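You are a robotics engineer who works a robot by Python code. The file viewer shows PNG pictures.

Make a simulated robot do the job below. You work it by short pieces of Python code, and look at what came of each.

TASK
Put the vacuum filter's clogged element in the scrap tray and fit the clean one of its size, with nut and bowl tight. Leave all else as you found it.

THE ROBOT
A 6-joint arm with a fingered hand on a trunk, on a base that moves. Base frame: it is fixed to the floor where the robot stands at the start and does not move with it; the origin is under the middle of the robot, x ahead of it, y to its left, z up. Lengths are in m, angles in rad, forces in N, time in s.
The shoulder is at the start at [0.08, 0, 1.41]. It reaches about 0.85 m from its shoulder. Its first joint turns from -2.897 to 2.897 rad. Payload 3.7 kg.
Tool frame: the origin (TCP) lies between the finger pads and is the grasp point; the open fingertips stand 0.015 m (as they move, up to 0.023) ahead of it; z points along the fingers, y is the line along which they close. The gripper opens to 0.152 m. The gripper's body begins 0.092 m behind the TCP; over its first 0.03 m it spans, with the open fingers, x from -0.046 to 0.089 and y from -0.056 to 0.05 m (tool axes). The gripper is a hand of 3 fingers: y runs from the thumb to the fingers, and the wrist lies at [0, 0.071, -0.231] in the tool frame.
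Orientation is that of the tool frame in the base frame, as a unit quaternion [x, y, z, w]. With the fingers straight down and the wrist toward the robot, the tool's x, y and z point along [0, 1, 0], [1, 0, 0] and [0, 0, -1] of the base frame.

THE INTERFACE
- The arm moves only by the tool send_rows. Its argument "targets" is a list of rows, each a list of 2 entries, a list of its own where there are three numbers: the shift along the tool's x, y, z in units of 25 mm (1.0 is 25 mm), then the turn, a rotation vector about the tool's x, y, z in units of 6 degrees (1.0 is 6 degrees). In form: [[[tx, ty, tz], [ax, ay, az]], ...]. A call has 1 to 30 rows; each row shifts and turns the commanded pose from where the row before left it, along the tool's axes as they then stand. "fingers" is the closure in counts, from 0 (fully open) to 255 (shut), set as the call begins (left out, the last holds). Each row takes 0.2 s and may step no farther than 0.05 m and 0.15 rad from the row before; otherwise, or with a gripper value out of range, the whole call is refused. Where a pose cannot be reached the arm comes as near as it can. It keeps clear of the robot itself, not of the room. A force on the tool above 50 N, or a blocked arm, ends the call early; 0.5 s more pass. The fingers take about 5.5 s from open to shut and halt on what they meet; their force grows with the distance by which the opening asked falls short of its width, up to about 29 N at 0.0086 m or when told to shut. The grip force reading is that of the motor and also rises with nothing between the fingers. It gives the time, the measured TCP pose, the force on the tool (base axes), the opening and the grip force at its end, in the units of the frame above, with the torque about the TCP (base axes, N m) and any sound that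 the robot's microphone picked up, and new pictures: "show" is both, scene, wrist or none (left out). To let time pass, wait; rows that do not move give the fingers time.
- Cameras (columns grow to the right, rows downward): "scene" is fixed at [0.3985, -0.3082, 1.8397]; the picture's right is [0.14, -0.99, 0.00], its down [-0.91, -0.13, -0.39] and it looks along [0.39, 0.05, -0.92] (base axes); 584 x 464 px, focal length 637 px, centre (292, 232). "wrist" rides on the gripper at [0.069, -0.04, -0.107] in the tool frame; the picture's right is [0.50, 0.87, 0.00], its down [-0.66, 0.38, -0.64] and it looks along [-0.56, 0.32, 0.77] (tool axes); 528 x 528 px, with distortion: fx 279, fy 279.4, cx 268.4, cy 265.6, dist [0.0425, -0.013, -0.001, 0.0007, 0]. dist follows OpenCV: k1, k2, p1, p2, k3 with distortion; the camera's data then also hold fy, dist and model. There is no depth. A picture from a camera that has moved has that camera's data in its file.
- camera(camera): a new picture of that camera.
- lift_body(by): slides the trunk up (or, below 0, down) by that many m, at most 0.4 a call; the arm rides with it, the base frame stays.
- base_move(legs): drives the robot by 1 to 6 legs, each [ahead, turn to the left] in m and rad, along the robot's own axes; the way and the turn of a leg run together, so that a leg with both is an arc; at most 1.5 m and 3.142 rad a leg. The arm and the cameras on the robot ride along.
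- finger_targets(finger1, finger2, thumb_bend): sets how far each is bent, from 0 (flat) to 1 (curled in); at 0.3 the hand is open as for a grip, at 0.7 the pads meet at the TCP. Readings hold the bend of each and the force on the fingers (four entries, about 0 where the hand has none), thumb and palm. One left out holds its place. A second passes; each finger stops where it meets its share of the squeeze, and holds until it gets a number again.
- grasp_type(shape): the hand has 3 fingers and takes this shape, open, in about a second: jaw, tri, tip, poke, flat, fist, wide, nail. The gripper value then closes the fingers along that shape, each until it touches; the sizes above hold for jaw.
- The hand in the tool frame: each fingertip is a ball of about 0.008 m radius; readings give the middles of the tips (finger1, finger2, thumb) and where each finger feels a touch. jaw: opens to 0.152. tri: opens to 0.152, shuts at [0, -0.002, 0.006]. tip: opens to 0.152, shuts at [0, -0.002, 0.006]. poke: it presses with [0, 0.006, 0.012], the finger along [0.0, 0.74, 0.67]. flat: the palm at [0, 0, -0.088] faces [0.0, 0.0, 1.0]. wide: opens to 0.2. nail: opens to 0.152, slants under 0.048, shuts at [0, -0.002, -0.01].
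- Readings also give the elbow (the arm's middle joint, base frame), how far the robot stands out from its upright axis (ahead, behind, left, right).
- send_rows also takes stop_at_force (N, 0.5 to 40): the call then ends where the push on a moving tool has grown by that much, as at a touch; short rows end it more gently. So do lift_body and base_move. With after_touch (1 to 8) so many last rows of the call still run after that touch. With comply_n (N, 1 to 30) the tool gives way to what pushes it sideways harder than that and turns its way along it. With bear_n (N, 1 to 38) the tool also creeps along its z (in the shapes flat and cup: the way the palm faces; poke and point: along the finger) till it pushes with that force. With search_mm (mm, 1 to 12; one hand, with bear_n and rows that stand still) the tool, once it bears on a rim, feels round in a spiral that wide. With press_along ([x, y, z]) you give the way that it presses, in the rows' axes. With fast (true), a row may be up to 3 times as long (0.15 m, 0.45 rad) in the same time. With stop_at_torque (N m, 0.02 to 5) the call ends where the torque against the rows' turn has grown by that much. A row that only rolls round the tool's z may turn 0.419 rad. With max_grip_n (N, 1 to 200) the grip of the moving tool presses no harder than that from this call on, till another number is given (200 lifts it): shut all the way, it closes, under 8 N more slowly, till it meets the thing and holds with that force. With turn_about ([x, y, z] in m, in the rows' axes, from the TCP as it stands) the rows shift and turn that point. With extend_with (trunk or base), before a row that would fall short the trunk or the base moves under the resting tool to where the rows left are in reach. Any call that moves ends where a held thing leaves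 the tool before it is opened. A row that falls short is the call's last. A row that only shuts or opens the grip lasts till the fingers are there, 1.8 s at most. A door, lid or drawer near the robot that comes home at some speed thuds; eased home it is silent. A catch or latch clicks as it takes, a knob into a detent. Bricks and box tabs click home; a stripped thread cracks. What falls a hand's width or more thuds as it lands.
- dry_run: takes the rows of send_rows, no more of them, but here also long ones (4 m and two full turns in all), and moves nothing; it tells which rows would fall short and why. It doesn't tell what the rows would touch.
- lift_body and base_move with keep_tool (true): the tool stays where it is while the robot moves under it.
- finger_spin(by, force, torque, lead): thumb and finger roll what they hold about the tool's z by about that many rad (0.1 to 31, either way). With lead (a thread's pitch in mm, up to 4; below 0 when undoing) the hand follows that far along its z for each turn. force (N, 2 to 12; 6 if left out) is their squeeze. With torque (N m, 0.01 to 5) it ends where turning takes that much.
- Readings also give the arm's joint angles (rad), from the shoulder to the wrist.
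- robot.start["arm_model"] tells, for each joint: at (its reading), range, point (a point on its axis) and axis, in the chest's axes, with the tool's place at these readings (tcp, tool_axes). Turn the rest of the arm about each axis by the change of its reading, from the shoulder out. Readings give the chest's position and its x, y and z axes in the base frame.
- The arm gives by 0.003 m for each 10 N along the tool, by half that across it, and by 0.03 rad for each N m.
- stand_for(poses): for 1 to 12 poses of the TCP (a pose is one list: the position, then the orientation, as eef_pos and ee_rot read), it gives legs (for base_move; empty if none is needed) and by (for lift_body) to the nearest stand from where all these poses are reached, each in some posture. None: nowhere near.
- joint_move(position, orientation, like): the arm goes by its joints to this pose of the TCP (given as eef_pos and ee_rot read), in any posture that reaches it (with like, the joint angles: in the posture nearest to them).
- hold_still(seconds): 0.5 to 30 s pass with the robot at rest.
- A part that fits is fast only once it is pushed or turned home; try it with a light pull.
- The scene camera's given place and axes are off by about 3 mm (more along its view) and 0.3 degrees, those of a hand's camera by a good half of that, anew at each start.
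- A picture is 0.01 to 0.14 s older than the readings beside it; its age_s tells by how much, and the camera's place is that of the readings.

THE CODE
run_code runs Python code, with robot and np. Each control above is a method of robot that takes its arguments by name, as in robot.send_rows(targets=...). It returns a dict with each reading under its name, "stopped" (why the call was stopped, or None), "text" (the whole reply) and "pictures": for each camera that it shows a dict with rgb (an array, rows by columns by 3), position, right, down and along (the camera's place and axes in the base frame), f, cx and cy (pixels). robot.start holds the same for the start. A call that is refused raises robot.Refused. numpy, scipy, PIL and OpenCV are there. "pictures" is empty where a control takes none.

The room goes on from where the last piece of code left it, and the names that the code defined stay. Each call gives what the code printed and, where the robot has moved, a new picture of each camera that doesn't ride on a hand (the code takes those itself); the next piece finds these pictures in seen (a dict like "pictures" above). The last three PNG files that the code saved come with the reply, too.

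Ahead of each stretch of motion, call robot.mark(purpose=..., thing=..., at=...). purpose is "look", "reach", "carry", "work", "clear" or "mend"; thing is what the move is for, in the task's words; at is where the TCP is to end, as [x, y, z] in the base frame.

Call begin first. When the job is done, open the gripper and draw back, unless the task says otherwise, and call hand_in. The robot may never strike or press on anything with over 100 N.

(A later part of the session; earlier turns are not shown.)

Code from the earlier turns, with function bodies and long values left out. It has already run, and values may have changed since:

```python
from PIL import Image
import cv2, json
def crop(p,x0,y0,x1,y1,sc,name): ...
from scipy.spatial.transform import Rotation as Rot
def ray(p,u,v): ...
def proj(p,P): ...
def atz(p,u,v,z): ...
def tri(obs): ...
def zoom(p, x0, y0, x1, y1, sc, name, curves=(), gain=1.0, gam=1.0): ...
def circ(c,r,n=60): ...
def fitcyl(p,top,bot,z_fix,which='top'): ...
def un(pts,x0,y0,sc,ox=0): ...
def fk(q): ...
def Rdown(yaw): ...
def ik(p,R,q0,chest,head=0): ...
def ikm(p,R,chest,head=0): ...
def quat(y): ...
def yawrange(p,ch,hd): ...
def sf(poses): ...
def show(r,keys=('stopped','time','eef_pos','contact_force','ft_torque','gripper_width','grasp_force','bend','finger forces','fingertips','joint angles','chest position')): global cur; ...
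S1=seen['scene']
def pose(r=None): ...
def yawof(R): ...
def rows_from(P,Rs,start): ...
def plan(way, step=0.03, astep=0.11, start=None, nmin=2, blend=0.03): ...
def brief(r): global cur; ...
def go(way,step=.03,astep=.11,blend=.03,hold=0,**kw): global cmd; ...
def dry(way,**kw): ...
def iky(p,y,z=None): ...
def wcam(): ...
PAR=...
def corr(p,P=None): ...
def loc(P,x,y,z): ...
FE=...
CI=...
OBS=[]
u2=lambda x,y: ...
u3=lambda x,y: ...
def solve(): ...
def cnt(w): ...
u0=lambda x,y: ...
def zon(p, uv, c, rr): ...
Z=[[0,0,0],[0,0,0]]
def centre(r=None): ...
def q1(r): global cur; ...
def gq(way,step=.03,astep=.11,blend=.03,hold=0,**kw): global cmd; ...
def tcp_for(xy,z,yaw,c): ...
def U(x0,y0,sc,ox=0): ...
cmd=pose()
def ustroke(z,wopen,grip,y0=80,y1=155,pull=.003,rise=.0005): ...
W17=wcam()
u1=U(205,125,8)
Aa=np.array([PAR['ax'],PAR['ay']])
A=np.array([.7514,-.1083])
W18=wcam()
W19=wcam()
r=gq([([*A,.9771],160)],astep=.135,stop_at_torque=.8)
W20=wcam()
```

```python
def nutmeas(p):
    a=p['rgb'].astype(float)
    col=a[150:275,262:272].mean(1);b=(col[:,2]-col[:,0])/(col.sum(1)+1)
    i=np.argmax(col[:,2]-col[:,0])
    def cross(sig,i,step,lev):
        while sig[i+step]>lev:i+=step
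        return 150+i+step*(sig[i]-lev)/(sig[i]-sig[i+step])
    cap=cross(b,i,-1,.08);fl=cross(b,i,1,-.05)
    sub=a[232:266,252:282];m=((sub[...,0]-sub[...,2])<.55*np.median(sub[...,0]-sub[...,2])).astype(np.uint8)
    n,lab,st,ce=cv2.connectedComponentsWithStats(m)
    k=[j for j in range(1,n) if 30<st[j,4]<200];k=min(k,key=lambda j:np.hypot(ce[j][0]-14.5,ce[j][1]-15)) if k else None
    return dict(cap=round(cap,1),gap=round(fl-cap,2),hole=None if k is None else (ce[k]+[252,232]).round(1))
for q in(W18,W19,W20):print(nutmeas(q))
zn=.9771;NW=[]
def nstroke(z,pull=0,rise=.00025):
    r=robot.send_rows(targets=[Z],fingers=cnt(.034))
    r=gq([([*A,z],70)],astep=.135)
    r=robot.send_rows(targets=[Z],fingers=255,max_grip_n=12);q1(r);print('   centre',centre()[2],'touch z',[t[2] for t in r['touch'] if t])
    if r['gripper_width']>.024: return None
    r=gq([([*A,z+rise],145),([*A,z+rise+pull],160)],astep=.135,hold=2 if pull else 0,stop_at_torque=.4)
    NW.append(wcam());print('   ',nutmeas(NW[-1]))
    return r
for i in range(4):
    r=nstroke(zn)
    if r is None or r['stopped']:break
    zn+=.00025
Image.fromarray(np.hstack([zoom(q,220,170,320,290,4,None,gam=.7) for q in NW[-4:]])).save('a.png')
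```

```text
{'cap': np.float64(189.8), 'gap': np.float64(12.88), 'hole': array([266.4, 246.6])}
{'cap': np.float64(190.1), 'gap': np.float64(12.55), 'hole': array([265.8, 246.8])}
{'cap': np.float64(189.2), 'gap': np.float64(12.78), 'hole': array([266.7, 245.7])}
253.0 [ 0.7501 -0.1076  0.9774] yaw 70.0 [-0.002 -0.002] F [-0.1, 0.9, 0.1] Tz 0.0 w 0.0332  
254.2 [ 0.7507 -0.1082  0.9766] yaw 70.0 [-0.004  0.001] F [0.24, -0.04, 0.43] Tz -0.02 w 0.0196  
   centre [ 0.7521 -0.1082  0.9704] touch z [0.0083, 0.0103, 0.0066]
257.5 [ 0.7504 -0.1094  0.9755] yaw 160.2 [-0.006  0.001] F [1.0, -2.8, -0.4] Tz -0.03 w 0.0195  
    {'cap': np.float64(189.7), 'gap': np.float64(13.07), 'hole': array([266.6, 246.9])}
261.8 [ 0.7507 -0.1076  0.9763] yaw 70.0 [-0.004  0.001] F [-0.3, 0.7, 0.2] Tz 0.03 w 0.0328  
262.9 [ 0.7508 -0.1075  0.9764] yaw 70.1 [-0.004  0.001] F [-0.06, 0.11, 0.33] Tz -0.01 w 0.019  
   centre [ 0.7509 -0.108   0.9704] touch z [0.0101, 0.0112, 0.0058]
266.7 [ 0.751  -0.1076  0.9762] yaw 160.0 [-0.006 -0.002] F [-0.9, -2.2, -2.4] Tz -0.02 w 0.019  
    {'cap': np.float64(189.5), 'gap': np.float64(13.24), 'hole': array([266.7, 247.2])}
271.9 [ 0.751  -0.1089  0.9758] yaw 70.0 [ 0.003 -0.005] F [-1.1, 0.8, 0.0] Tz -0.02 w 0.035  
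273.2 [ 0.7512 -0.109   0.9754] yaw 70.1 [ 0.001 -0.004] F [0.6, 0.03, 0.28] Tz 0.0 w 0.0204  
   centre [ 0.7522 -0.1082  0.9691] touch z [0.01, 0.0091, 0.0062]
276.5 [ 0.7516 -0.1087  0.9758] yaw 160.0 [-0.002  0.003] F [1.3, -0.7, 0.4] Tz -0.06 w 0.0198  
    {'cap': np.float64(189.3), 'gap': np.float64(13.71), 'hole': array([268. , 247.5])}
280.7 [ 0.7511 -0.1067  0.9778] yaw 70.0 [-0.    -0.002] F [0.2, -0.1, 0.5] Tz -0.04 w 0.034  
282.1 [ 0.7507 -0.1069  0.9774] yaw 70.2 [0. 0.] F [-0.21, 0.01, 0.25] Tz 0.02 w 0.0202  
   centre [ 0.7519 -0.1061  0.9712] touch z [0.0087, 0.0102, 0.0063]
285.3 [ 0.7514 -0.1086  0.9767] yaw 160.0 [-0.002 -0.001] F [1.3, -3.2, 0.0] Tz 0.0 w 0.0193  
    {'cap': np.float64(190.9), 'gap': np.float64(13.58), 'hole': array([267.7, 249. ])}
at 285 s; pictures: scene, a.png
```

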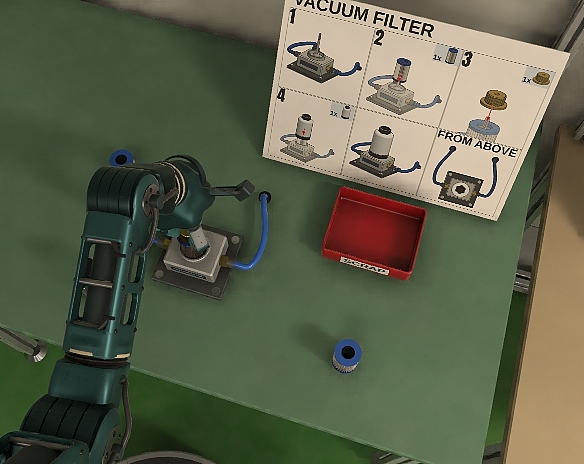

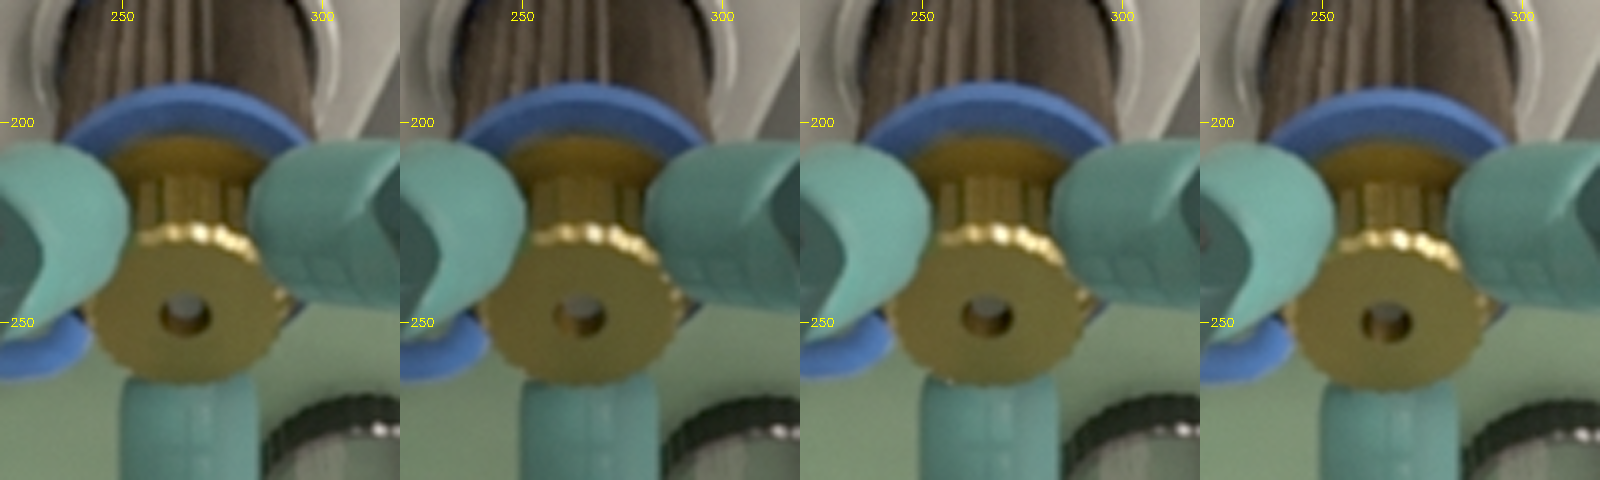

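```python
zn=.9790;nn=5
for i in range(8):
    pull=.002 if (nn+1)%2==0 and nn>=7 else 0
    r=nstroke(zn,pull);nn+=1
    if r is None or r['stopped']:break
    if pull and nutmeas(NW[-1])['gap']-nutmeas(NW[-2])['gap']>1.2: print('free?');break
    zn+=.00025
print(nn)
Image.fromarray(np.hstack([zoom(q,220,170,320,290,4,None,gam=.7) for q in NW[-4:]])).save('a.png')
```

```text
289.8 [ 0.7497 -0.109   0.9765] yaw 70.0 [-0.001 -0.004] F [0.4, -0.1, -0.2] Tz -0.04 w 0.0347  
291.1 [ 0.7502 -0.1089  0.9767] yaw 70.0 [-0.001 -0.004] F [0.43, 0.0, 0.39] Tz -0.01 w 0.0198  
   centre [ 0.7516 -0.1076  0.971 ] touch z [0.0096, 0.0093, 0.005]
294.3 [ 0.7517 -0.1084  0.9769] yaw 160.0 [-0.006  0.001] F [1.8, -1.5, 0.1] Tz -0.05 w 0.0196  
    {'cap': np.float64(189.3), 'gap': np.float64(14.19), 'hole': array([268.8, 247.6])}
298.7 [ 0.7505 -0.1084  0.977 ] yaw 70.0 [-0.005 -0.005] F [0.1, 0.8, 0.5] Tz -0.01 w 0.0334  
299.9 [ 0.7507 -0.1083  0.977 ] yaw 70.0 [-0.005 -0.005] F [0.15, 0.23, -0.02] Tz -0.04 w 0.0203  
   centre [ 0.7505 -0.1073  0.9708] touch z [0.0099, 0.0106, 0.0062]
303.2 [ 0.7516 -0.1085  0.9778] yaw 159.9 [-0.    -0.003] F [1.4, -0.8, -0.3] Tz 0.01 w 0.0195  
    {'cap': np.float64(189.1), 'gap': np.float64(14.2), 'hole': None}
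307.6 [ 0.7508 -0.1068  0.9769] yaw 70.0 [-0.006  0.001] F [-0.1, -0.1, -0.1] Tz -0.06 w 0.0321  
308.8 [ 0.7504 -0.1078  0.9769] yaw 70.2 [-0.002  0.   ] F [0.29, -0.11, 0.64] Tz -0.03 w 0.0182  
   centre [ 0.7508 -0.1082  0.9703] touch z [0.0095, 0.0106, 0.0053]
312.5 [ 0.7503 -0.1097  0.9783] yaw 160.0 [-0.002 -0.001] F [-0.59, -2.5, -2.38] Tz -0.04 w 0.0182  
    {'cap': np.float64(188.4), 'gap': np.float64(14.19), 'hole': array([269.3, 264.2])}
317.0 [ 0.7514 -0.1085  0.9783] yaw 69.9 [-0.002  0.002] F [0.1, -0.7, 0.0] Tz -0.01 w 0.0347  
318.3 [ 0.7512 -0.1083  0.9787] yaw 70.0 [-0.002  0.   ] F [-0.24, -0.08, -0.05] Tz -0.06 w 0.0197  
   centre [ 0.7521 -0.1071  0.973 ] touch z [0.0106, 0.0108, 0.0067]
321.5 [ 0.7514 -0.1094  0.9778] yaw 160.0 [-0.004 -0.001] F [1.6, -1.5, 2.5] Tz -0.01 w 0.0196  
    {'cap': np.float64(189.2), 'gap': np.float64(14.35), 'hole': None}
325.8 [ 0.7505 -0.1079  0.9763] yaw 70.0 [ 0.001 -0.004] F [-0.1, -0.7, 0.7] Tz 0.02 w 0.0348  
326.9 [ 0.7503 -0.1078  0.9767] yaw 70.1 [-0.    -0.002] F [-0.05, -0.06, 0.6] Tz -0.07 w 0.0202  
   centre [ 0.7517 -0.1079  0.9708] touch z [0.0111, 0.0102, 0.0059]
330.6 [ 0.7516 -0.1093  0.9771] yaw 160.0 [-0.004 -0.001] F [-0.66, -2.29, -1.84] Tz -0.03 w 0.0205  
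    {'cap': np.float64(189.1), 'gap': np.float64(14.52), 'hole': None}
334.9 [ 0.7514 -0.1083  0.9746] yaw 70.0 [-0.001 -0.004] F [0.3, 0.1, 0.3] Tz -0.03 w 0.0333  
336.2 [ 0.751  -0.108   0.9769] yaw 70.1 [ 0.002 -0.002] F [0.1, -0.4, 1.04] Tz -0.02 w 0.0213  
   centre [ 0.7516 -0.1075  0.9709] touch z [0.0101, 0.0106, 0.0067]
339.4 [ 0.7513 -0.1087  0.9776] yaw 160.2 [ 0.001 -0.004] F [2.0, -0.5, 0.2] Tz -0.03 w 0.021  
    {'cap': np.float64(189.0), 'gap': np.float64(14.73), 'hole': None}
343.6 [ 0.7511 -0.1082  0.9763] yaw 70.0 [-0.004 -0.001] F [0.6, -0.2, 0.1] Tz -0.03 w 0.0362  
345.1 [ 0.7502 -0.1072  0.9782] yaw 70.1 [-0.002  0.   ] F [-0.21, 0.4, 0.97] Tz -0.03 w 0.0222  
   centre [ 0.7514 -0.1072  0.9722] touch z [0.011, 0.0096, 0.0059]
348.8 [ 0.7512 -0.1093  0.9771] yaw 160.0 [-0.005 -0.006] F [0.07, -2.41, -2.6] Tz -0.05 w 0.022  
    {'cap': np.float64(189.8), 'gap': np.float64(14.89), 'hole': None}
353.2 [ 0.7505 -0.1081  0.9751] yaw 70.2 [-0.001 -0.004] F [-0.1, 0.1, -0.2] Tz -0.02 w 0.0351  
354.5 [ 0.7516 -0.1068  0.9766] yaw 70.2 [-0.    -0.002] F [-0.09, 0.2, 1.36] Tz -0.03 w 0.0224  
   centre [ 0.7521 -0.1077  0.9708] touch z [0.0097, 0.0089, 0.0065]
357.8 [ 0.7511 -0.1098  0.976 ] yaw 159.9 [-0.004 -0.001] F [1.0, -3.1, 1.5] Tz -0.03 w 0.0224  
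    {'cap': np.float64(189.4), 'gap': np.float64(15.04), 'hole': None}
13
at 358 s; pictures: scene, a.png
```

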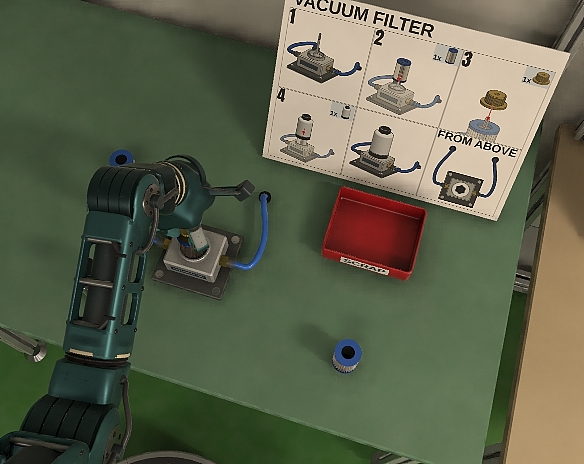

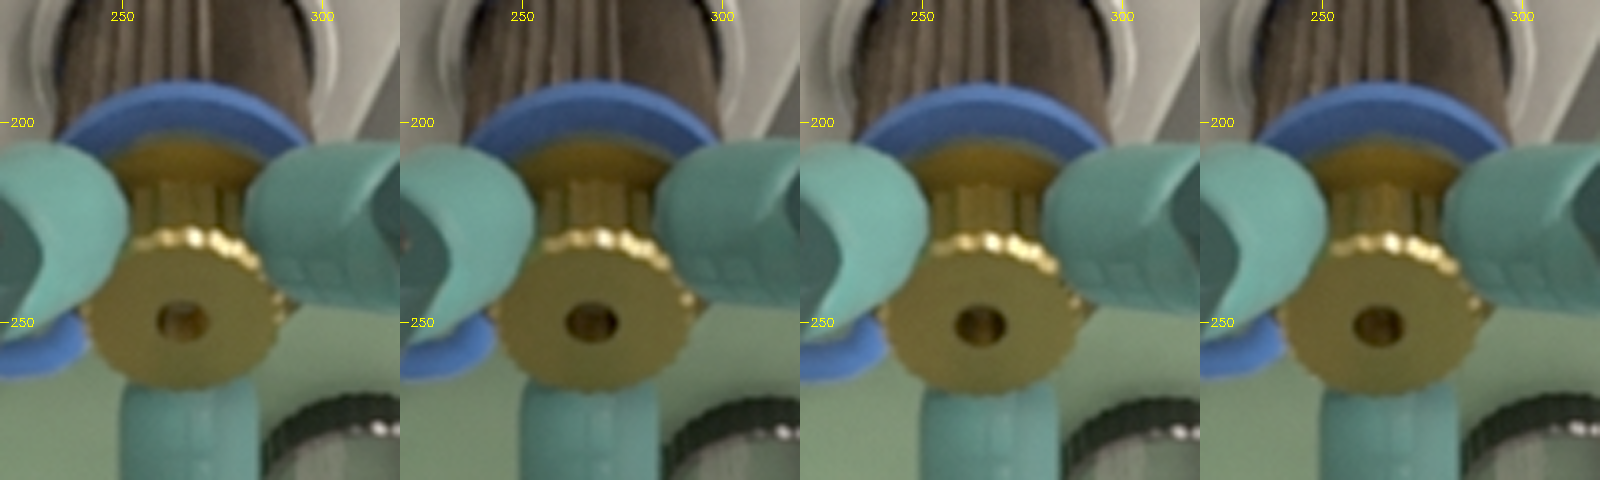

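```python
def rows_from(P,Rs,start):
    p,R=np.array(start[0],float),start[1];rows=[]
    for p2,R2 in zip(P,Rs):
        t=np.round(R.T@(p2-p)/.025,2);a=np.round(np.degrees(Rot.from_matrix(R.T@R2).as_rotvec())/6,2)
        rows.append([t.tolist(),a.tolist()]);p=p+R@t*.025;R=R@Rot.from_rotvec(np.radians(a*6)).as_matrix()
    return rows
def rebase(g=.6):
    global cmd
    p,R=pose();d=Rot.from_matrix(R@cmd[1].T).as_rotvec()
    cmd=(cmd[0]+g*(p-cmd[0]),Rot.from_rotvec(g*d).as_matrix()@cmd[1])
def nstroke(z,pull=0,rise=.0002,y0=68,y1=162,wopen=.034,grip=12,tq=.4,g=.35):
    global cmd
    rows,end=plan([([*A,z],y0)],astep=.14)
    r=robot.send_rows(targets=[Z]+rows,fingers=cnt(wopen));cmd=end;q1(r)
    if r['stopped']: return r
    rebase(g)
    way=[([*A,z+rise],y1)] if not pull else [([*A,z+rise],y1-15),([*A,z+rise+pull],y1)]
    rows,end=plan(way,astep=.14)
    r=robot.send_rows(targets=[Z]+rows+[Z,Z]*bool(pull),fingers=255,max_grip_n=grip,stop_at_torque=tq);q1(r);cmd=end if not r['stopped'] else pose()
    NW.append(wcam());m=nutmeas(NW[-1]);print('     gap',m['gap'],'centre',centre()[2],'touch z',[t[2] for t in r.get('touch',[]) if t])
    return r
rebase(1)
zn=.9795
for i in range(4):
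    pull=.002 if (nn+1)%4==0 else 0
    r=nstroke(zn,pull);nn+=1
    if r['stopped']:break
    if pull and nutmeas(NW[-1])['gap']-nutmeas(NW[-2])['gap']>1.1: print('free?');break
    zn+=.0002
print(nn)
Image.fromarray(np.hstack([zoom(q,220,170,320,290,4,None,gam=.7) for q in NW[-4:]])).save('a.png')
```

```text
362.0 [ 0.7507 -0.1071  0.9788] yaw 68.1 [ 0.005 -0.005] F [-0.9, -0.6, -0.1] Tz 0.0 w 0.0347  
366.3 [ 0.7491 -0.1085  0.9799] yaw 162.3 [-0.001  0.002] F [-3.8, -0.4, 0.4] Tz -0.02 w 0.0211  
     gap 15.73 centre [ 0.7496 -0.1074  0.9741] touch z [0.006, 0.0107, 0.0056]
370.5 [ 0.7523 -0.1071  0.9801] yaw 68.0 [0.001 0.004] F [0.1, -0.3, -0.6] Tz -0.01 w 0.0335  
374.8 [ 0.7516 -0.1073  0.9795] yaw 162.0 [-0.    -0.003] F [-1.2, -0.4, 0.0] Tz -0.02 w 0.0198  
     gap 15.82 centre [ 0.7525 -0.1081  0.9731] touch z [0.0095, 0.0095, 0.0069]
379.1 [ 0.7522 -0.1075  0.9794] yaw 67.9 [-0.002 -0.002] F [0.6, 0.6, 0.1] Tz 0.03 w 0.0318  
383.8 [ 0.7507 -0.109   0.9817] yaw 162.2 [ 0.001 -0.002] F [0.35, 0.21, -0.21] Tz 0.03 w 0.0192  
     gap 16.99 centre [ 0.7511 -0.1086  0.9757] touch z [0.0073, 0.0077, 0.0061]
free?
16
at 384 s; pictures: scene, a.png
```

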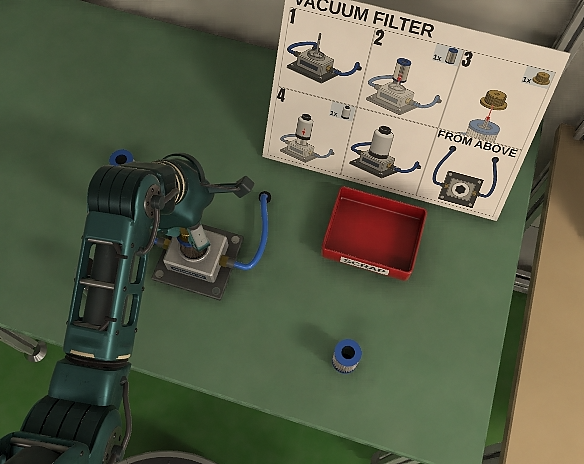

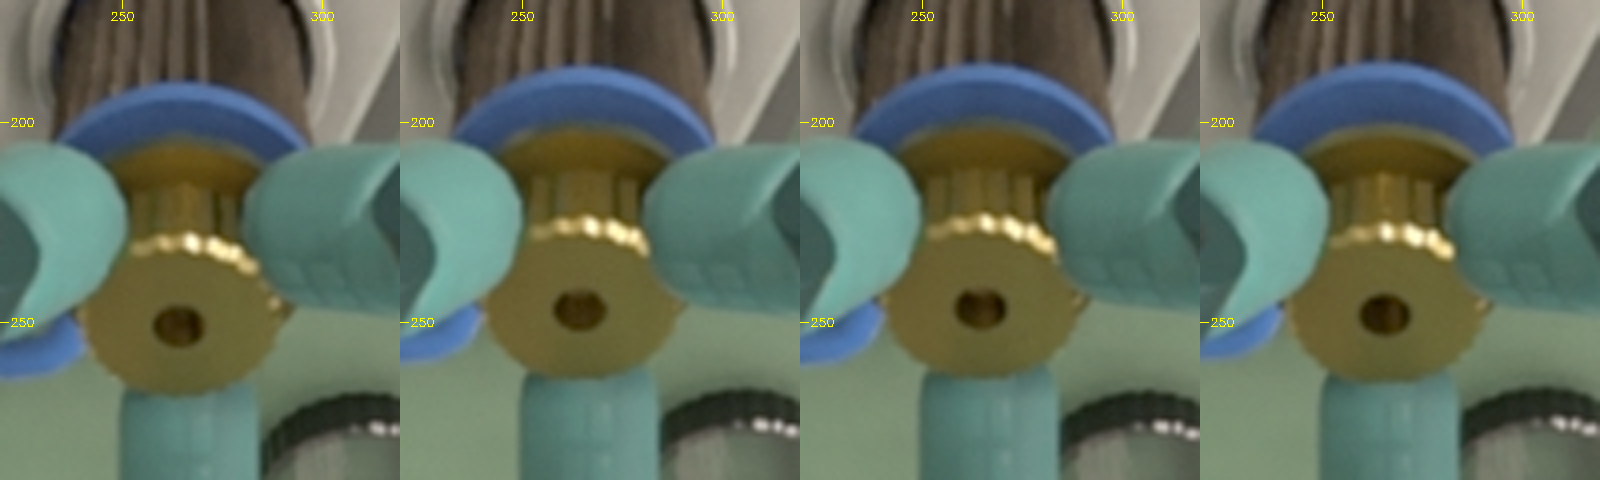

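```python
NUT=np.array([.655,-.215])
robot.mark(purpose='carry',thing='nut of the vacuum filter',at=[*NUT,.87])
r=gq([([*A,1.003],158)],step=.003,stop_at_force=3.5);brief(r)
W21=wcam();zoom(W21,180,120,360,300,5,'a.png',gam=.7)
```

```text
386.1 [ 0.75   -0.1083  1.0033] yaw 158.0 [ 0.001 -0.002] F [0.4, 0.2, -1.0] Tz -0.01 w 0.0192  
stopped None t 386.1 pos [ 0.75   -0.1083  1.0033] yaw 158.0 zaxis [ 0.001 -0.002 -1.   ]
  F [0.4, 0.2, -1.0] T [0.02, 0.0, -0.01] w 0.0192 g 12.2 ff [10.3, 11.3, 0.1, 0.0, 12.5, 0.1] bend [0.66, 0.65, 0.65]
  tips [[0.015, 0.0085, 0.0053], [-0.0161, 0.0082, 0.0065], [-0.0004, -0.0168, 0.0058]] q [-0.394, 0.33, 0.0, 1.662, -0.239, -1.333, -2.796] chest z 1.4697
  >> touch: [[0.0111, 0.006, 0.0068], [-0.013, 0.0061, 0.0098], [-0.0001, -0.0118, 0.0054]]
  >> joints allow a turn about the tool's z of: [1.396, -0.175]
at 386 s; pictures: scene, a.png
```

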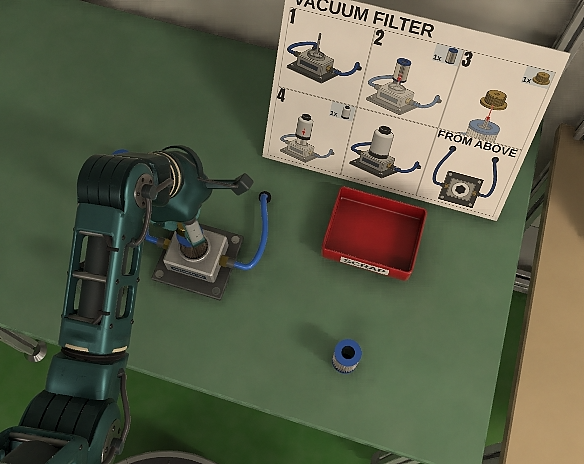

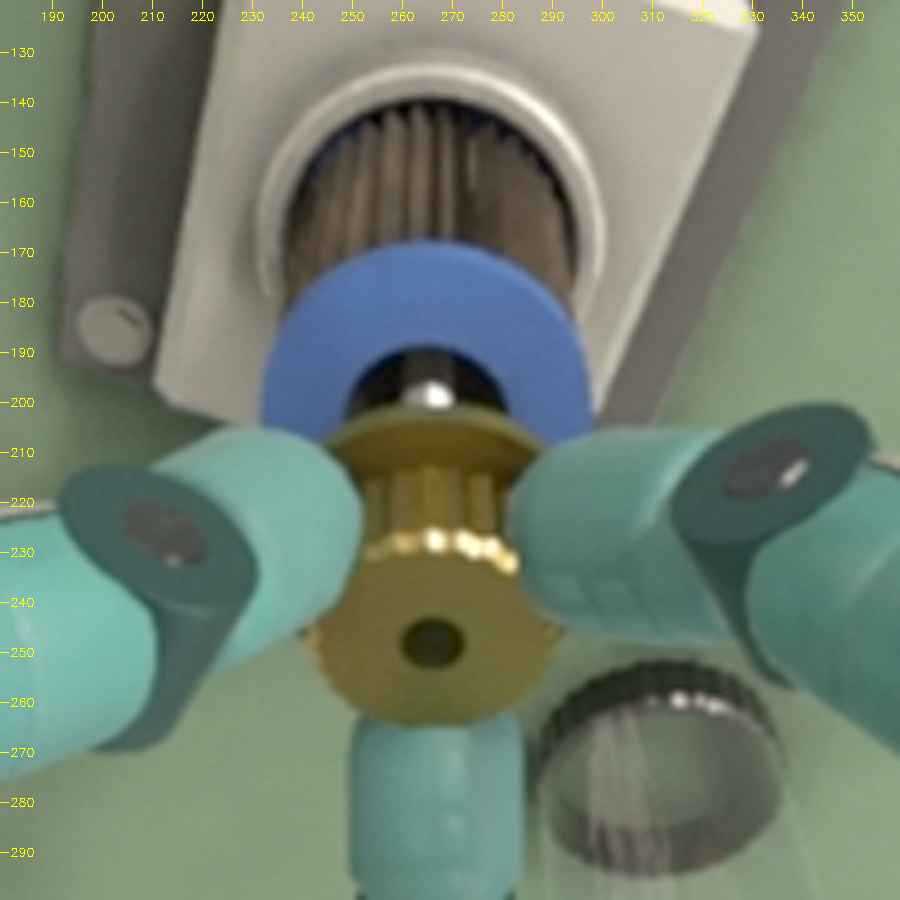

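```python
NUT=np.array([.65,-.22])
robot.mark(purpose='carry',thing='nut of the vacuum filter',at=[*NUT,.868])
print(iky([*NUT,.868],125),iky([.68,-.19,1.0],135))
r=gq([([.68,-.19,1.003],135),([*NUT,.95],125),([*NUT,.879],125)],step=.025,blend=.025)
r=gq([([*NUT,.859],125)],step=.002,stop_at_force=2.5);brief(r);print(centre())
W22=wcam();zoom(W22,180,140,360,320,5,'a.png',gam=.7)
```

```text
(array([-0.1524,  0.1008,  0.    ,  1.468 , -0.4974, -1.0567, -2.3048]), np.float64(1.0757405574272713e-09)) (array([-0.2292,  0.1864,  0.    ,  1.8625, -0.377 , -1.4538, -2.6079]), np.float64(2.494215674018333e-10))
389.0 [ 0.6487 -0.2188  0.8789] yaw 125.0 [0.    0.006] F [-1.3, -0.1, -0.9] Tz 0.01 w 0.0191  
391.3 [ 0.6496 -0.2198  0.8683] yaw 125.0 [0.002 0.007] F [0.1, 0.3, 0.4] Tz 0.0 w 0.0191 stopped in row 9: the force on the tool changed by as much as was asked; the commanded pose now lies on the row's line, as far along as the tool got 
   >> stopped in row 9 the force on the tool changed by as much as was asked; the commanded pose now lies on the row's line, as far along as the tool got
stopped stopped in row 9: the force on the tool changed by as much as was asked; the commanded pose now lies on the row's line, as far along as the tool got t 391.3 pos [ 0.6496 -0.2198  0.8683] yaw 125.0 zaxis [ 0.002  0.007 -1.   ]
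  F [0.1, 0.3, 0.4] T [0.0, -0.02, 0.0] w 0.0191 g 12.2 ff [12.2, 12.1, 0.1, 0.0, 13.0, 0.0] bend [0.66, 0.65, 0.65]
  tips [[0.0148, 0.0087, 0.0046], [-0.0165, 0.0095, 0.006], [0.0, -0.0181, 0.0055]] q [-0.147, 0.105, 0.0, 1.463, -0.489, -1.052, -2.311] chest z 1.4696
  >> touch: [[0.0109, 0.0056, 0.007], [-0.0132, 0.0058, 0.0101], [-0.0001, -0.0121, 0.0061]]
  >> joints allow a turn about the tool's z of: [5.585, -0.349]
  >> stopped in row 9: the force on the tool changed by as much as was asked; the commanded pose now lies on the row's line, as far along as the tool got
(array([-0.0011, -0.    ,  0.0054]), np.float64(0.018117028725427257), array([ 0.6505, -0.2192,  0.8629]))
at 391 s; pictures: scene, a.png
```

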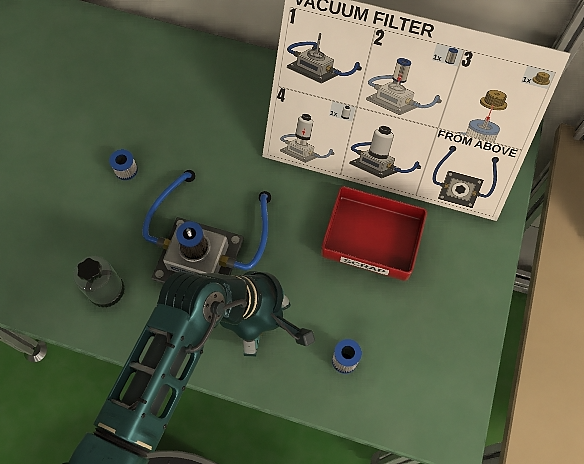

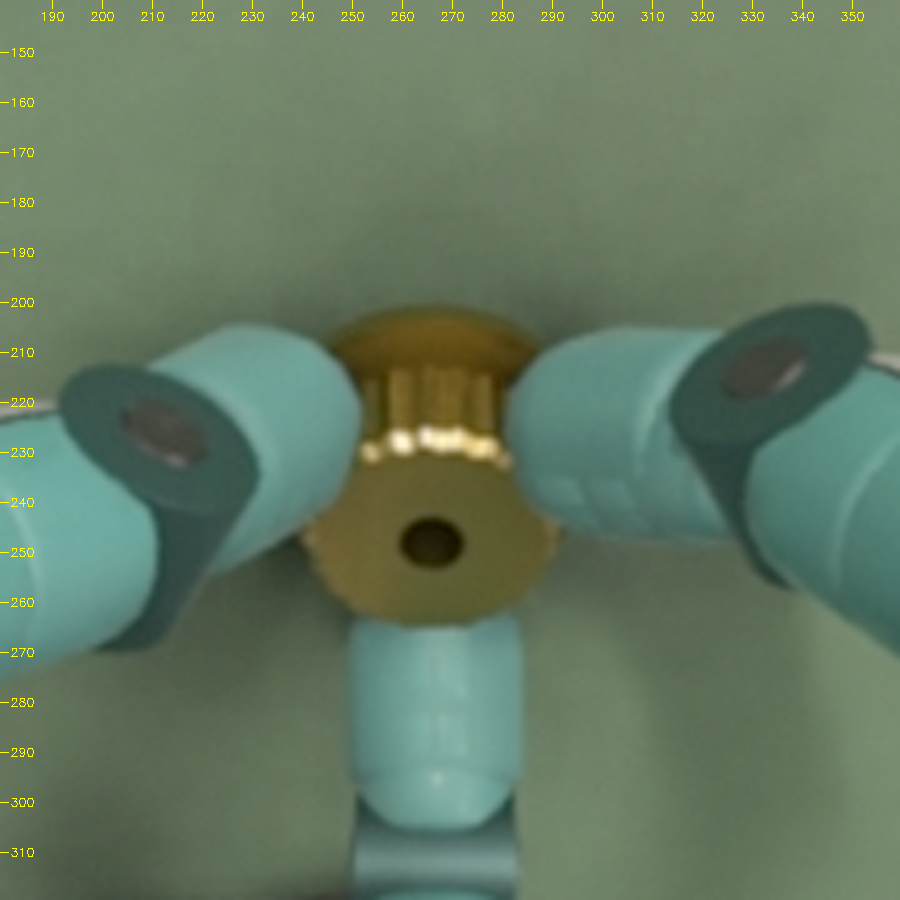

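```python
NUTpos=centre()[2];NUTz=cur['eef_pos'][2]
robot.mark(purpose='clear',thing='nut of the vacuum filter',at=[*NUT,.9])
r=robot.send_rows(targets=[Z],fingers=cnt(.036));q1(r)
W23=wcam()
robot.mark(purpose='reach',thing='clogged element',at=[*A,.95])
r=gq([([*NUT,.94],125),([.69,-.175,1.0],130),([*A,1.0],135),([*A,.98],135)],step=.025,blend=.02,fingers=cnt(.062))
rebase();
r=gq([([*A,.95],135)],step=.01,stop_at_force=4)
W24=wcam()
r=robot.send_rows(targets=[Z,Z],fingers=255,max_grip_n=9);brief(r);print(centre())
W25=wcam();Image.fromarray(np.hstack([zoom(q,180,130,360,320,3,None,gam=.7) for q in(W23,W24,W25)])).save('a.png')
```

```text
392.5 [ 0.6495 -0.2198  0.8681] yaw 125.0 [0.003 0.005] F [-0.27, -0.14, 0.45] Tz -0.03 w 0.0375  
395.5 [ 0.7523 -0.1086  0.9782] yaw 135.0 [ 0.    -0.006] F [0.2, 0.2, -0.2] Tz -0.02 w 0.0634  
397.2 [ 0.751  -0.1053  0.9492] yaw 135.0 [ 0.    -0.006] F [-0.5, 0.2, -0.1] Tz 0.0 w 0.0634  
stopped None t 399.1 pos [ 0.7511 -0.1054  0.9492] yaw 135.0 zaxis [ 0.    -0.006 -1.   ]
  F [0.2, -0.5, -0.4] T [-0.01, 0.01, -0.01] w 0.0371 g 6.7 ff [6.6, 6.1, 0.0, 0.0, 6.6, 0.0] bend [0.61, 0.62, 0.6]
  tips [[0.022, 0.0131, 0.0064], [-0.0201, 0.0118, 0.0062], [0.0, -0.0262, 0.0061]] q [-0.459, 0.351, 0.0, 1.422, -0.522, -1.299, -2.288] chest z 1.4696
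  >> mean force: [-0.29, 0.03, 0.13]
  >> touch: [[0.0174, 0.0086, 0.0062], [-0.0146, 0.0101, 0.0057], [-0.0012, -0.0199, 0.0054]]
  >> joints allow a turn about the tool's z of: [2.269, -0.524]
(array([ 0.0014, -0.0012,  0.0062]), np.float64(0.02507816768754944), array([ 0.751 , -0.1072,  0.943 ]))
at 399 s; pictures: scene, a.png
```

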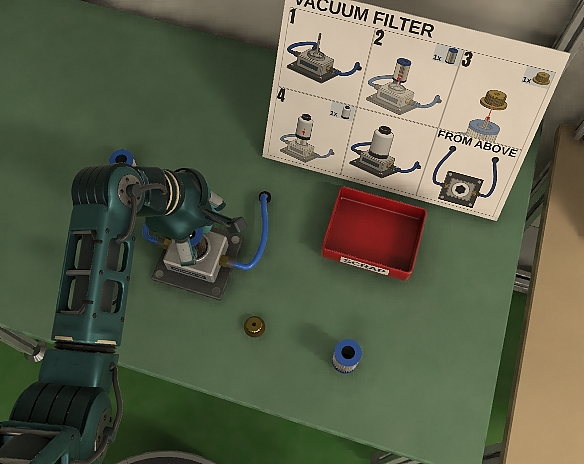

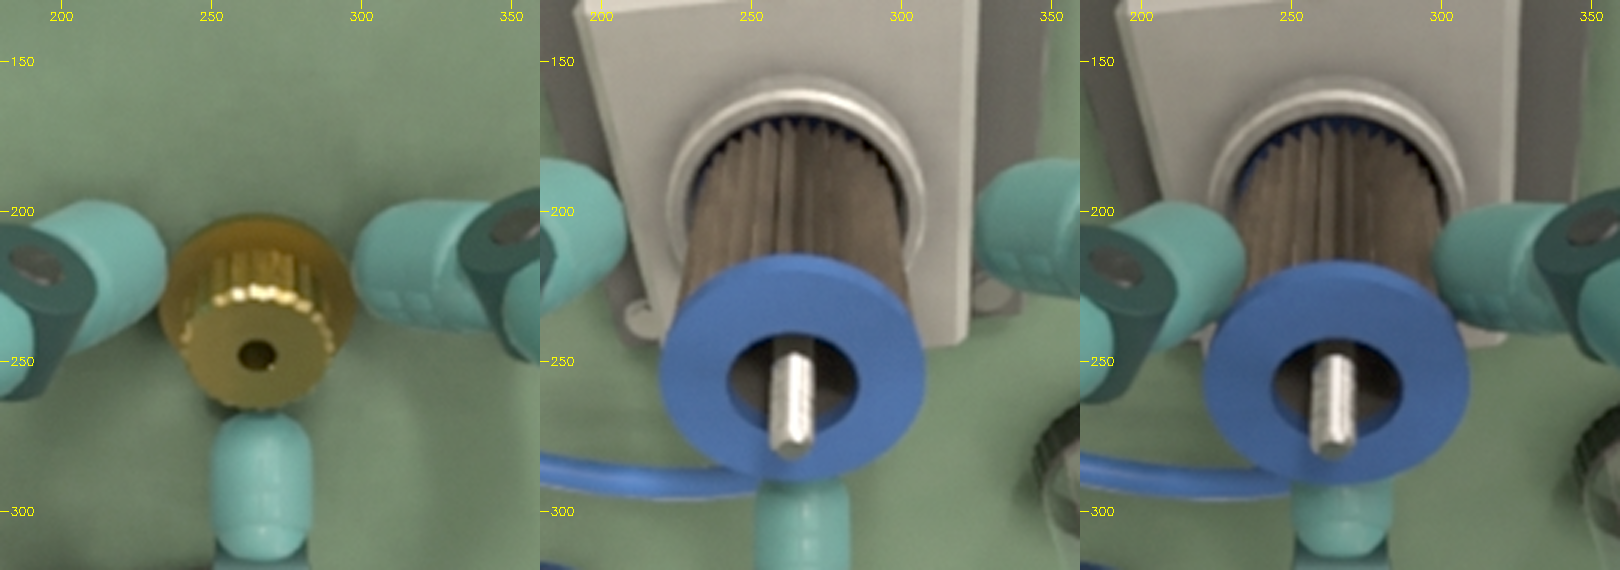

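```python
cE=centre()[0];zEgrip=cur['eef_pos'][2]
robot.mark(purpose='carry',thing='clogged element',at=[.82,-.375,.906])
rebase(.8)
r=gq([(tcp_for(A,1.045,135,cE),135)],step=.01,stop_at_force=6);brief(r)
W26=wcam();zoom(W26,0,0,528,528,2,'a.png',gam=.7)
zoom(S1,305,170,445,295,7,'b.png',gam=.6)
```

```text
403.6 [ 0.7517 -0.1079  1.0447] yaw 135.0 [0.001 0.003] F [0.9, -0.1, -0.7] Tz 0.02 w 0.0365  
stopped None t 403.6 pos [ 0.7517 -0.1079  1.0447] yaw 135.0 zaxis [ 0.001  0.003 -1.   ]
  F [0.9, -0.1, -0.7] T [0.03, -0.03, 0.02] w 0.0365 g 6.4 ff [4.9, 4.5, 0.1, 0.1, 4.9, 0.1] bend [0.61, 0.61, 0.6]
  tips [[0.022, 0.0131, 0.0064], [-0.0215, 0.0132, 0.0061], [0.0002, -0.0269, 0.0058]] q [-0.45, 0.421, 0.0, 1.684, -0.489, -1.585, -2.456] chest z 1.4697
  >> touch: [[0.0175, 0.0087, 0.0063], [-0.0164, 0.0097, 0.0063], [-0.0012, -0.0193, 0.0066]]
  >> joints allow a turn about the tool's z of: [0.873, -0.524]
at 404 s; pictures: scene, a.png, b.png
```

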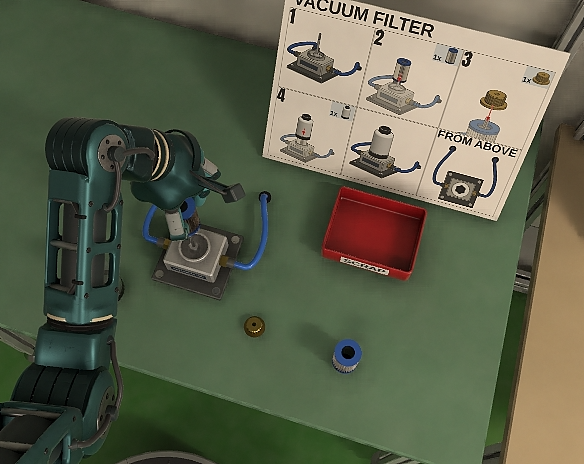

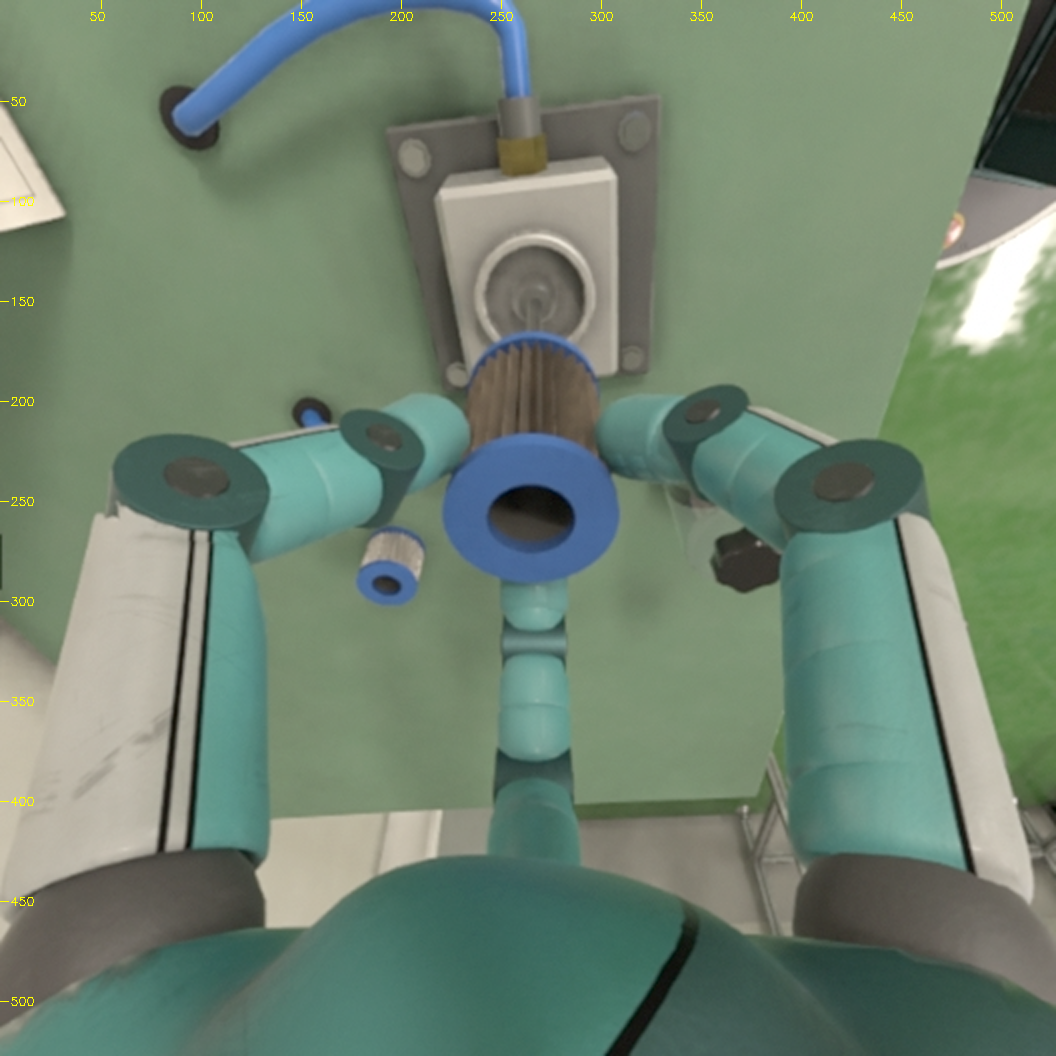

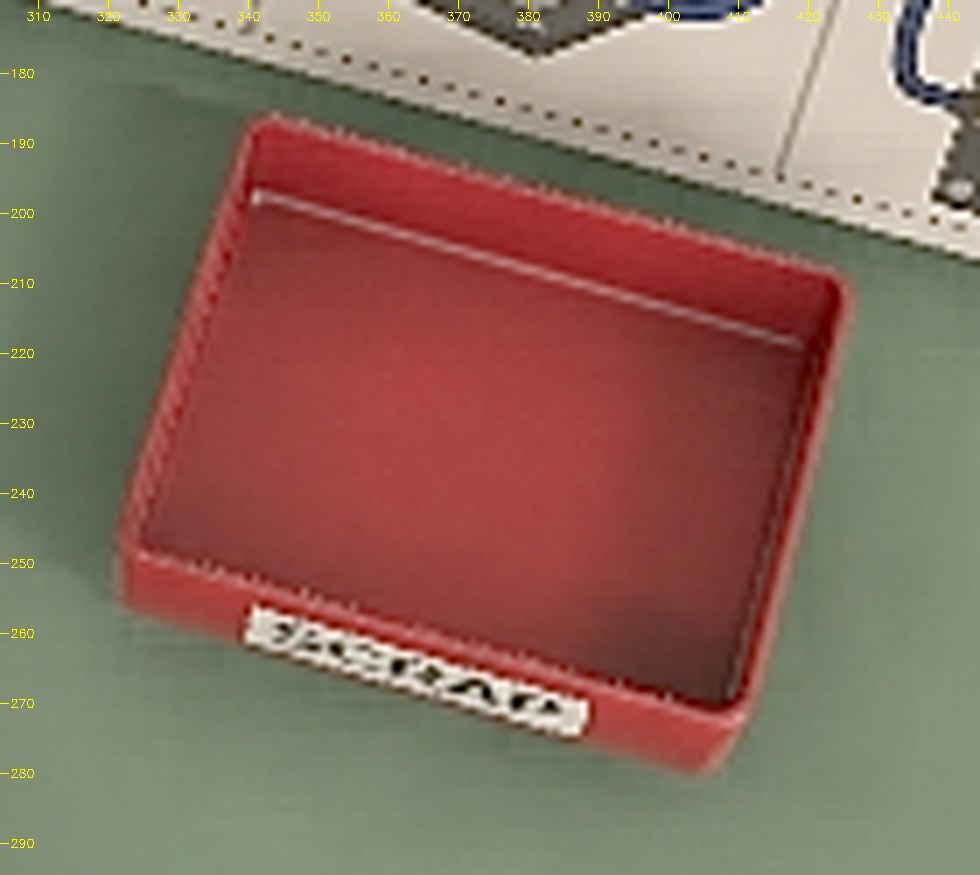

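```python
ZT=.8495
for zt in(1.053,1.055):print('old element',fitcyl(corr(W26),[u0(443,515),u0(619,515),u0(531,583),u0(470,565),u0(592,565)],[u0(533,332),u0(495,343),u0(571,343)],zt))
Sc=corr(S1);u1=U(305,170,7)
fl=[atz(Sc,*u1(*q),ZT+.003) for q in[(254,196),(812,346)]];print(fl,[atz(Sc,*u1(*q),ZT) for q in[(120,606),(712,778)]])
for h in(.03,.04,.045):print(h,[atz(Sc,*u1(*q),ZT+h)[:2] for q in[(255,110),(856,275),(745,722),(112,548)]])
print('sheet',[atz(Sc,*q,ZT) for q in[(263,156),(497,221)]])
TR=np.array([.818,-.362])
for zc in(1.47,1.44,1.41): print(zc,[(y,iky([*TR,.904],y,zc)[0][3].round(2),iky([*TR,.904],y,zc)[1].round(4)) for y in(125,135,140,145)])
dry([([.80,-.30,1.03],135),([*TR,.98],135),([*TR,.904],135)],step=.025)
```

```text
old element (array([ 0.7525, -0.1071,  0.0201,  0.0614]), np.float64(0.0002))
old element (array([ 0.752 , -0.1087,  0.0196,  0.0602]), np.float64(0.0002))
[array([ 0.8963, -0.3302,  0.8525]), array([ 0.8754, -0.4692,  0.8525])] [array([ 0.7852, -0.3107,  0.8495]), array([ 0.7622, -0.4534,  0.8495])]
0.03 [array([ 0.9059, -0.3273]), array([ 0.8825, -0.4742]), array([ 0.7658, -0.4556]), array([ 0.7876, -0.3071])]
0.04 [array([ 0.9006, -0.3272]), array([ 0.8775, -0.4725]), array([ 0.762 , -0.4541]), array([ 0.7836, -0.3072])]
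0.045 [array([ 0.898 , -0.3271]), array([ 0.875 , -0.4716]), array([ 0.7601, -0.4534]), array([ 0.7816, -0.3072])]
sheet [array([ 0.9599, -0.1837,  0.8495]), array([ 0.8916, -0.5994,  0.8495])]
1.47 [(125, np.float64(0.24), np.float64(0.0236)), (135, np.float64(0.24), np.float64(0.0199)), (140, np.float64(0.24), np.float64(0.0187)), (145, np.float64(0.24), np.float64(0.0179))]
1.44 [(125, np.float64(0.24), np.float64(0.0099)), (135, np.float64(0.24), np.float64(0.0061)), (140, np.float64(0.24), np.float64(0.0048)), (145, np.float64(0.24), np.float64(0.004))]
1.41 [(125, np.float64(0.43), np.float64(0.0)), (135, np.float64(0.55), np.float64(0.0)), (140, np.float64(0.58), np.float64(0.0)), (145, np.float64(0.6), np.float64(0.0))]
17 would fall short: row 15, 16, 17 (row 15: the arm is stretched; short by 0.024 m and 0.0 rad; the last pose is in reach with the trunk moved by -0.05 m; with extend_with the robot looks for a place from which the rows are in reach)
fingertips at the last pose, as now bent (base frame): [[0.793, -0.369, 0.897], [0.824, -0.338, 0.897], [0.837, -0.382, 0.897]]
at 404 s; pictures: scene
```

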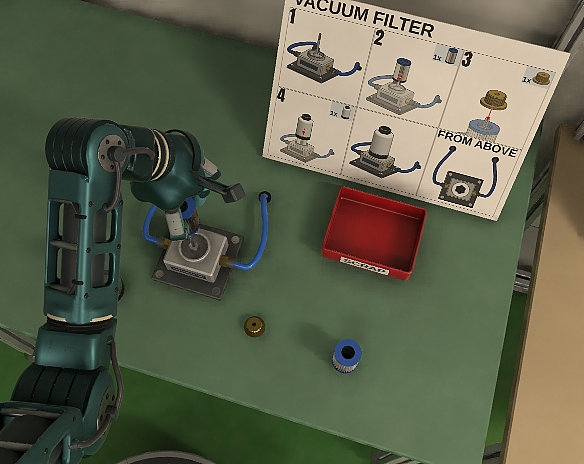

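```python
robot.mark(purpose='carry',thing='clogged element',at=[*TR,.905])
print(iky([*TR,.99],140))
r=gq([([.79,-.26,1.04],138),([*TR,.99],140)],step=.028,blend=.04)
W27=wcam();zoom(W27,0,0,528,528,2,'a.png',gam=.7)
```

```text
(array([ 0.0566,  0.8018,  0.    ,  0.7597, -0.192 , -0.8861, -2.84  ]), np.float64(2.0672880108339548e-08))
406.5 [ 0.8185 -0.3635  0.9891] yaw 140.2 [-0.003  0.007] F [0.1, 0.4, -0.3] Tz -0.01 w 0.0374
at 406 s; pictures: scene, a.png
```

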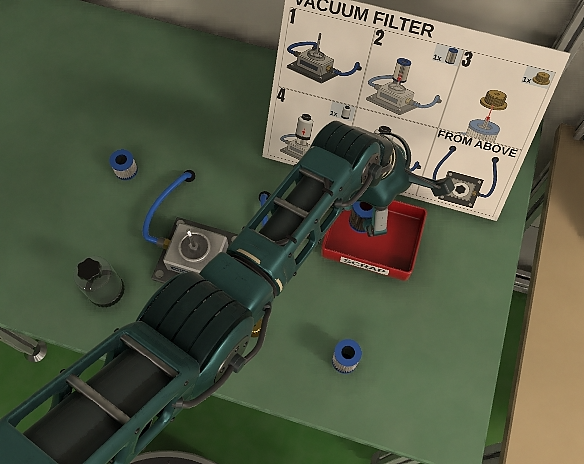

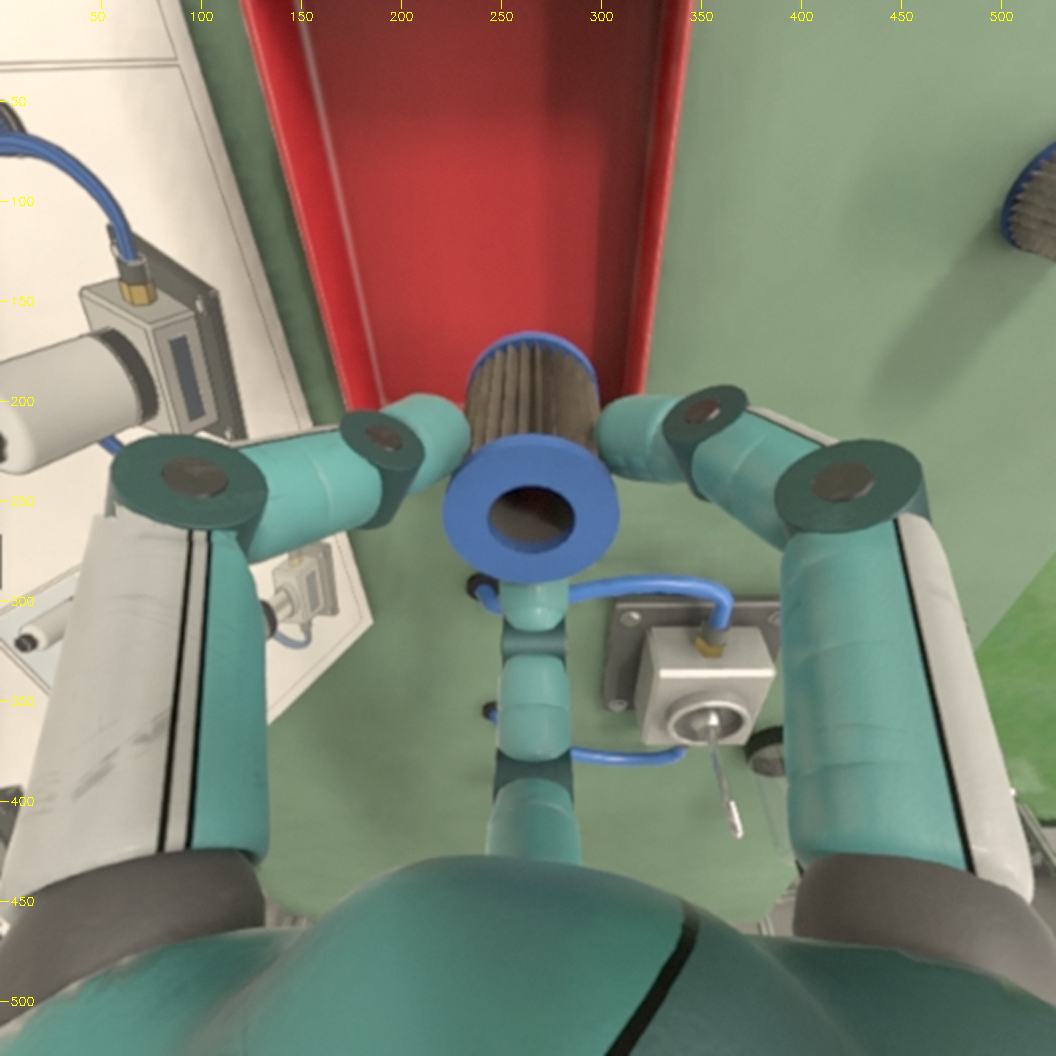

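```python
S2=seen['scene']
r=robot.lift_body(by=-.072,stop_at_force=4);q1(r);cmd=pose()
if not r['stopped']:
    r=gq([([*TR,.896],140)],step=.002,stop_at_force=2.5);brief(r)
W28=wcam();zoom(W28,0,0,528,528,2,'a.png',gam=.7)
zoom(W27,290,290,400,425,8,'b.png',gam=.9)
```

```text
411.8 [ 0.8182 -0.3642  0.9177] yaw 140.2 [-0.003  0.005] F [0.0, -0.2, -0.8] Tz 0.0 w 0.0374  
414.2 [ 0.8194 -0.3615  0.9052] yaw 140.2 [0.    0.004] F [0.6, 0.3, 0.0] Tz -0.02 w 0.0374 stopped in row 10: the force on the tool changed by as much as was asked; the commanded pose now lies on the row's line, as far along as the tool got 
   >> stopped in row 10 the force on the tool changed by as much as was asked; the commanded pose now lies on the row's line, as far along as the tool got
stopped stopped in row 10: the force on the tool changed by as much as was asked; the commanded pose now lies on the row's line, as far along as the tool got t 414.2 pos [ 0.8194 -0.3615  0.9052] yaw 140.2 zaxis [ 0.     0.004 -1.   ]
  F [0.6, 0.3, 0.0] T [0.0, -0.02, -0.02] w 0.0374 g 8.0 ff [6.7, 6.2, 0.0, 0.0, 7.0, 0.0] bend [0.61, 0.62, 0.6]
  tips [[0.022, 0.0131, 0.0064], [-0.0225, 0.0126, 0.0065], [-0.0001, -0.0261, 0.0057]] q [0.061, 0.84, 0.0, 0.632, -0.197, -0.799, -2.829] chest z 1.3974
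  >> touch: [[0.0168, 0.0098, 0.0058], [-0.0159, 0.0098, 0.0048], [-0.0006, -0.0203, 0.0062]]
  >> joints allow a turn about the tool's z of: [0.349, 0.0]
  >> stopped in row 10: the force on the tool changed by as much as was asked; the commanded pose now lies on the row's line, as far along as the tool got
at 414 s; pictures: scene, a.png, b.png
```

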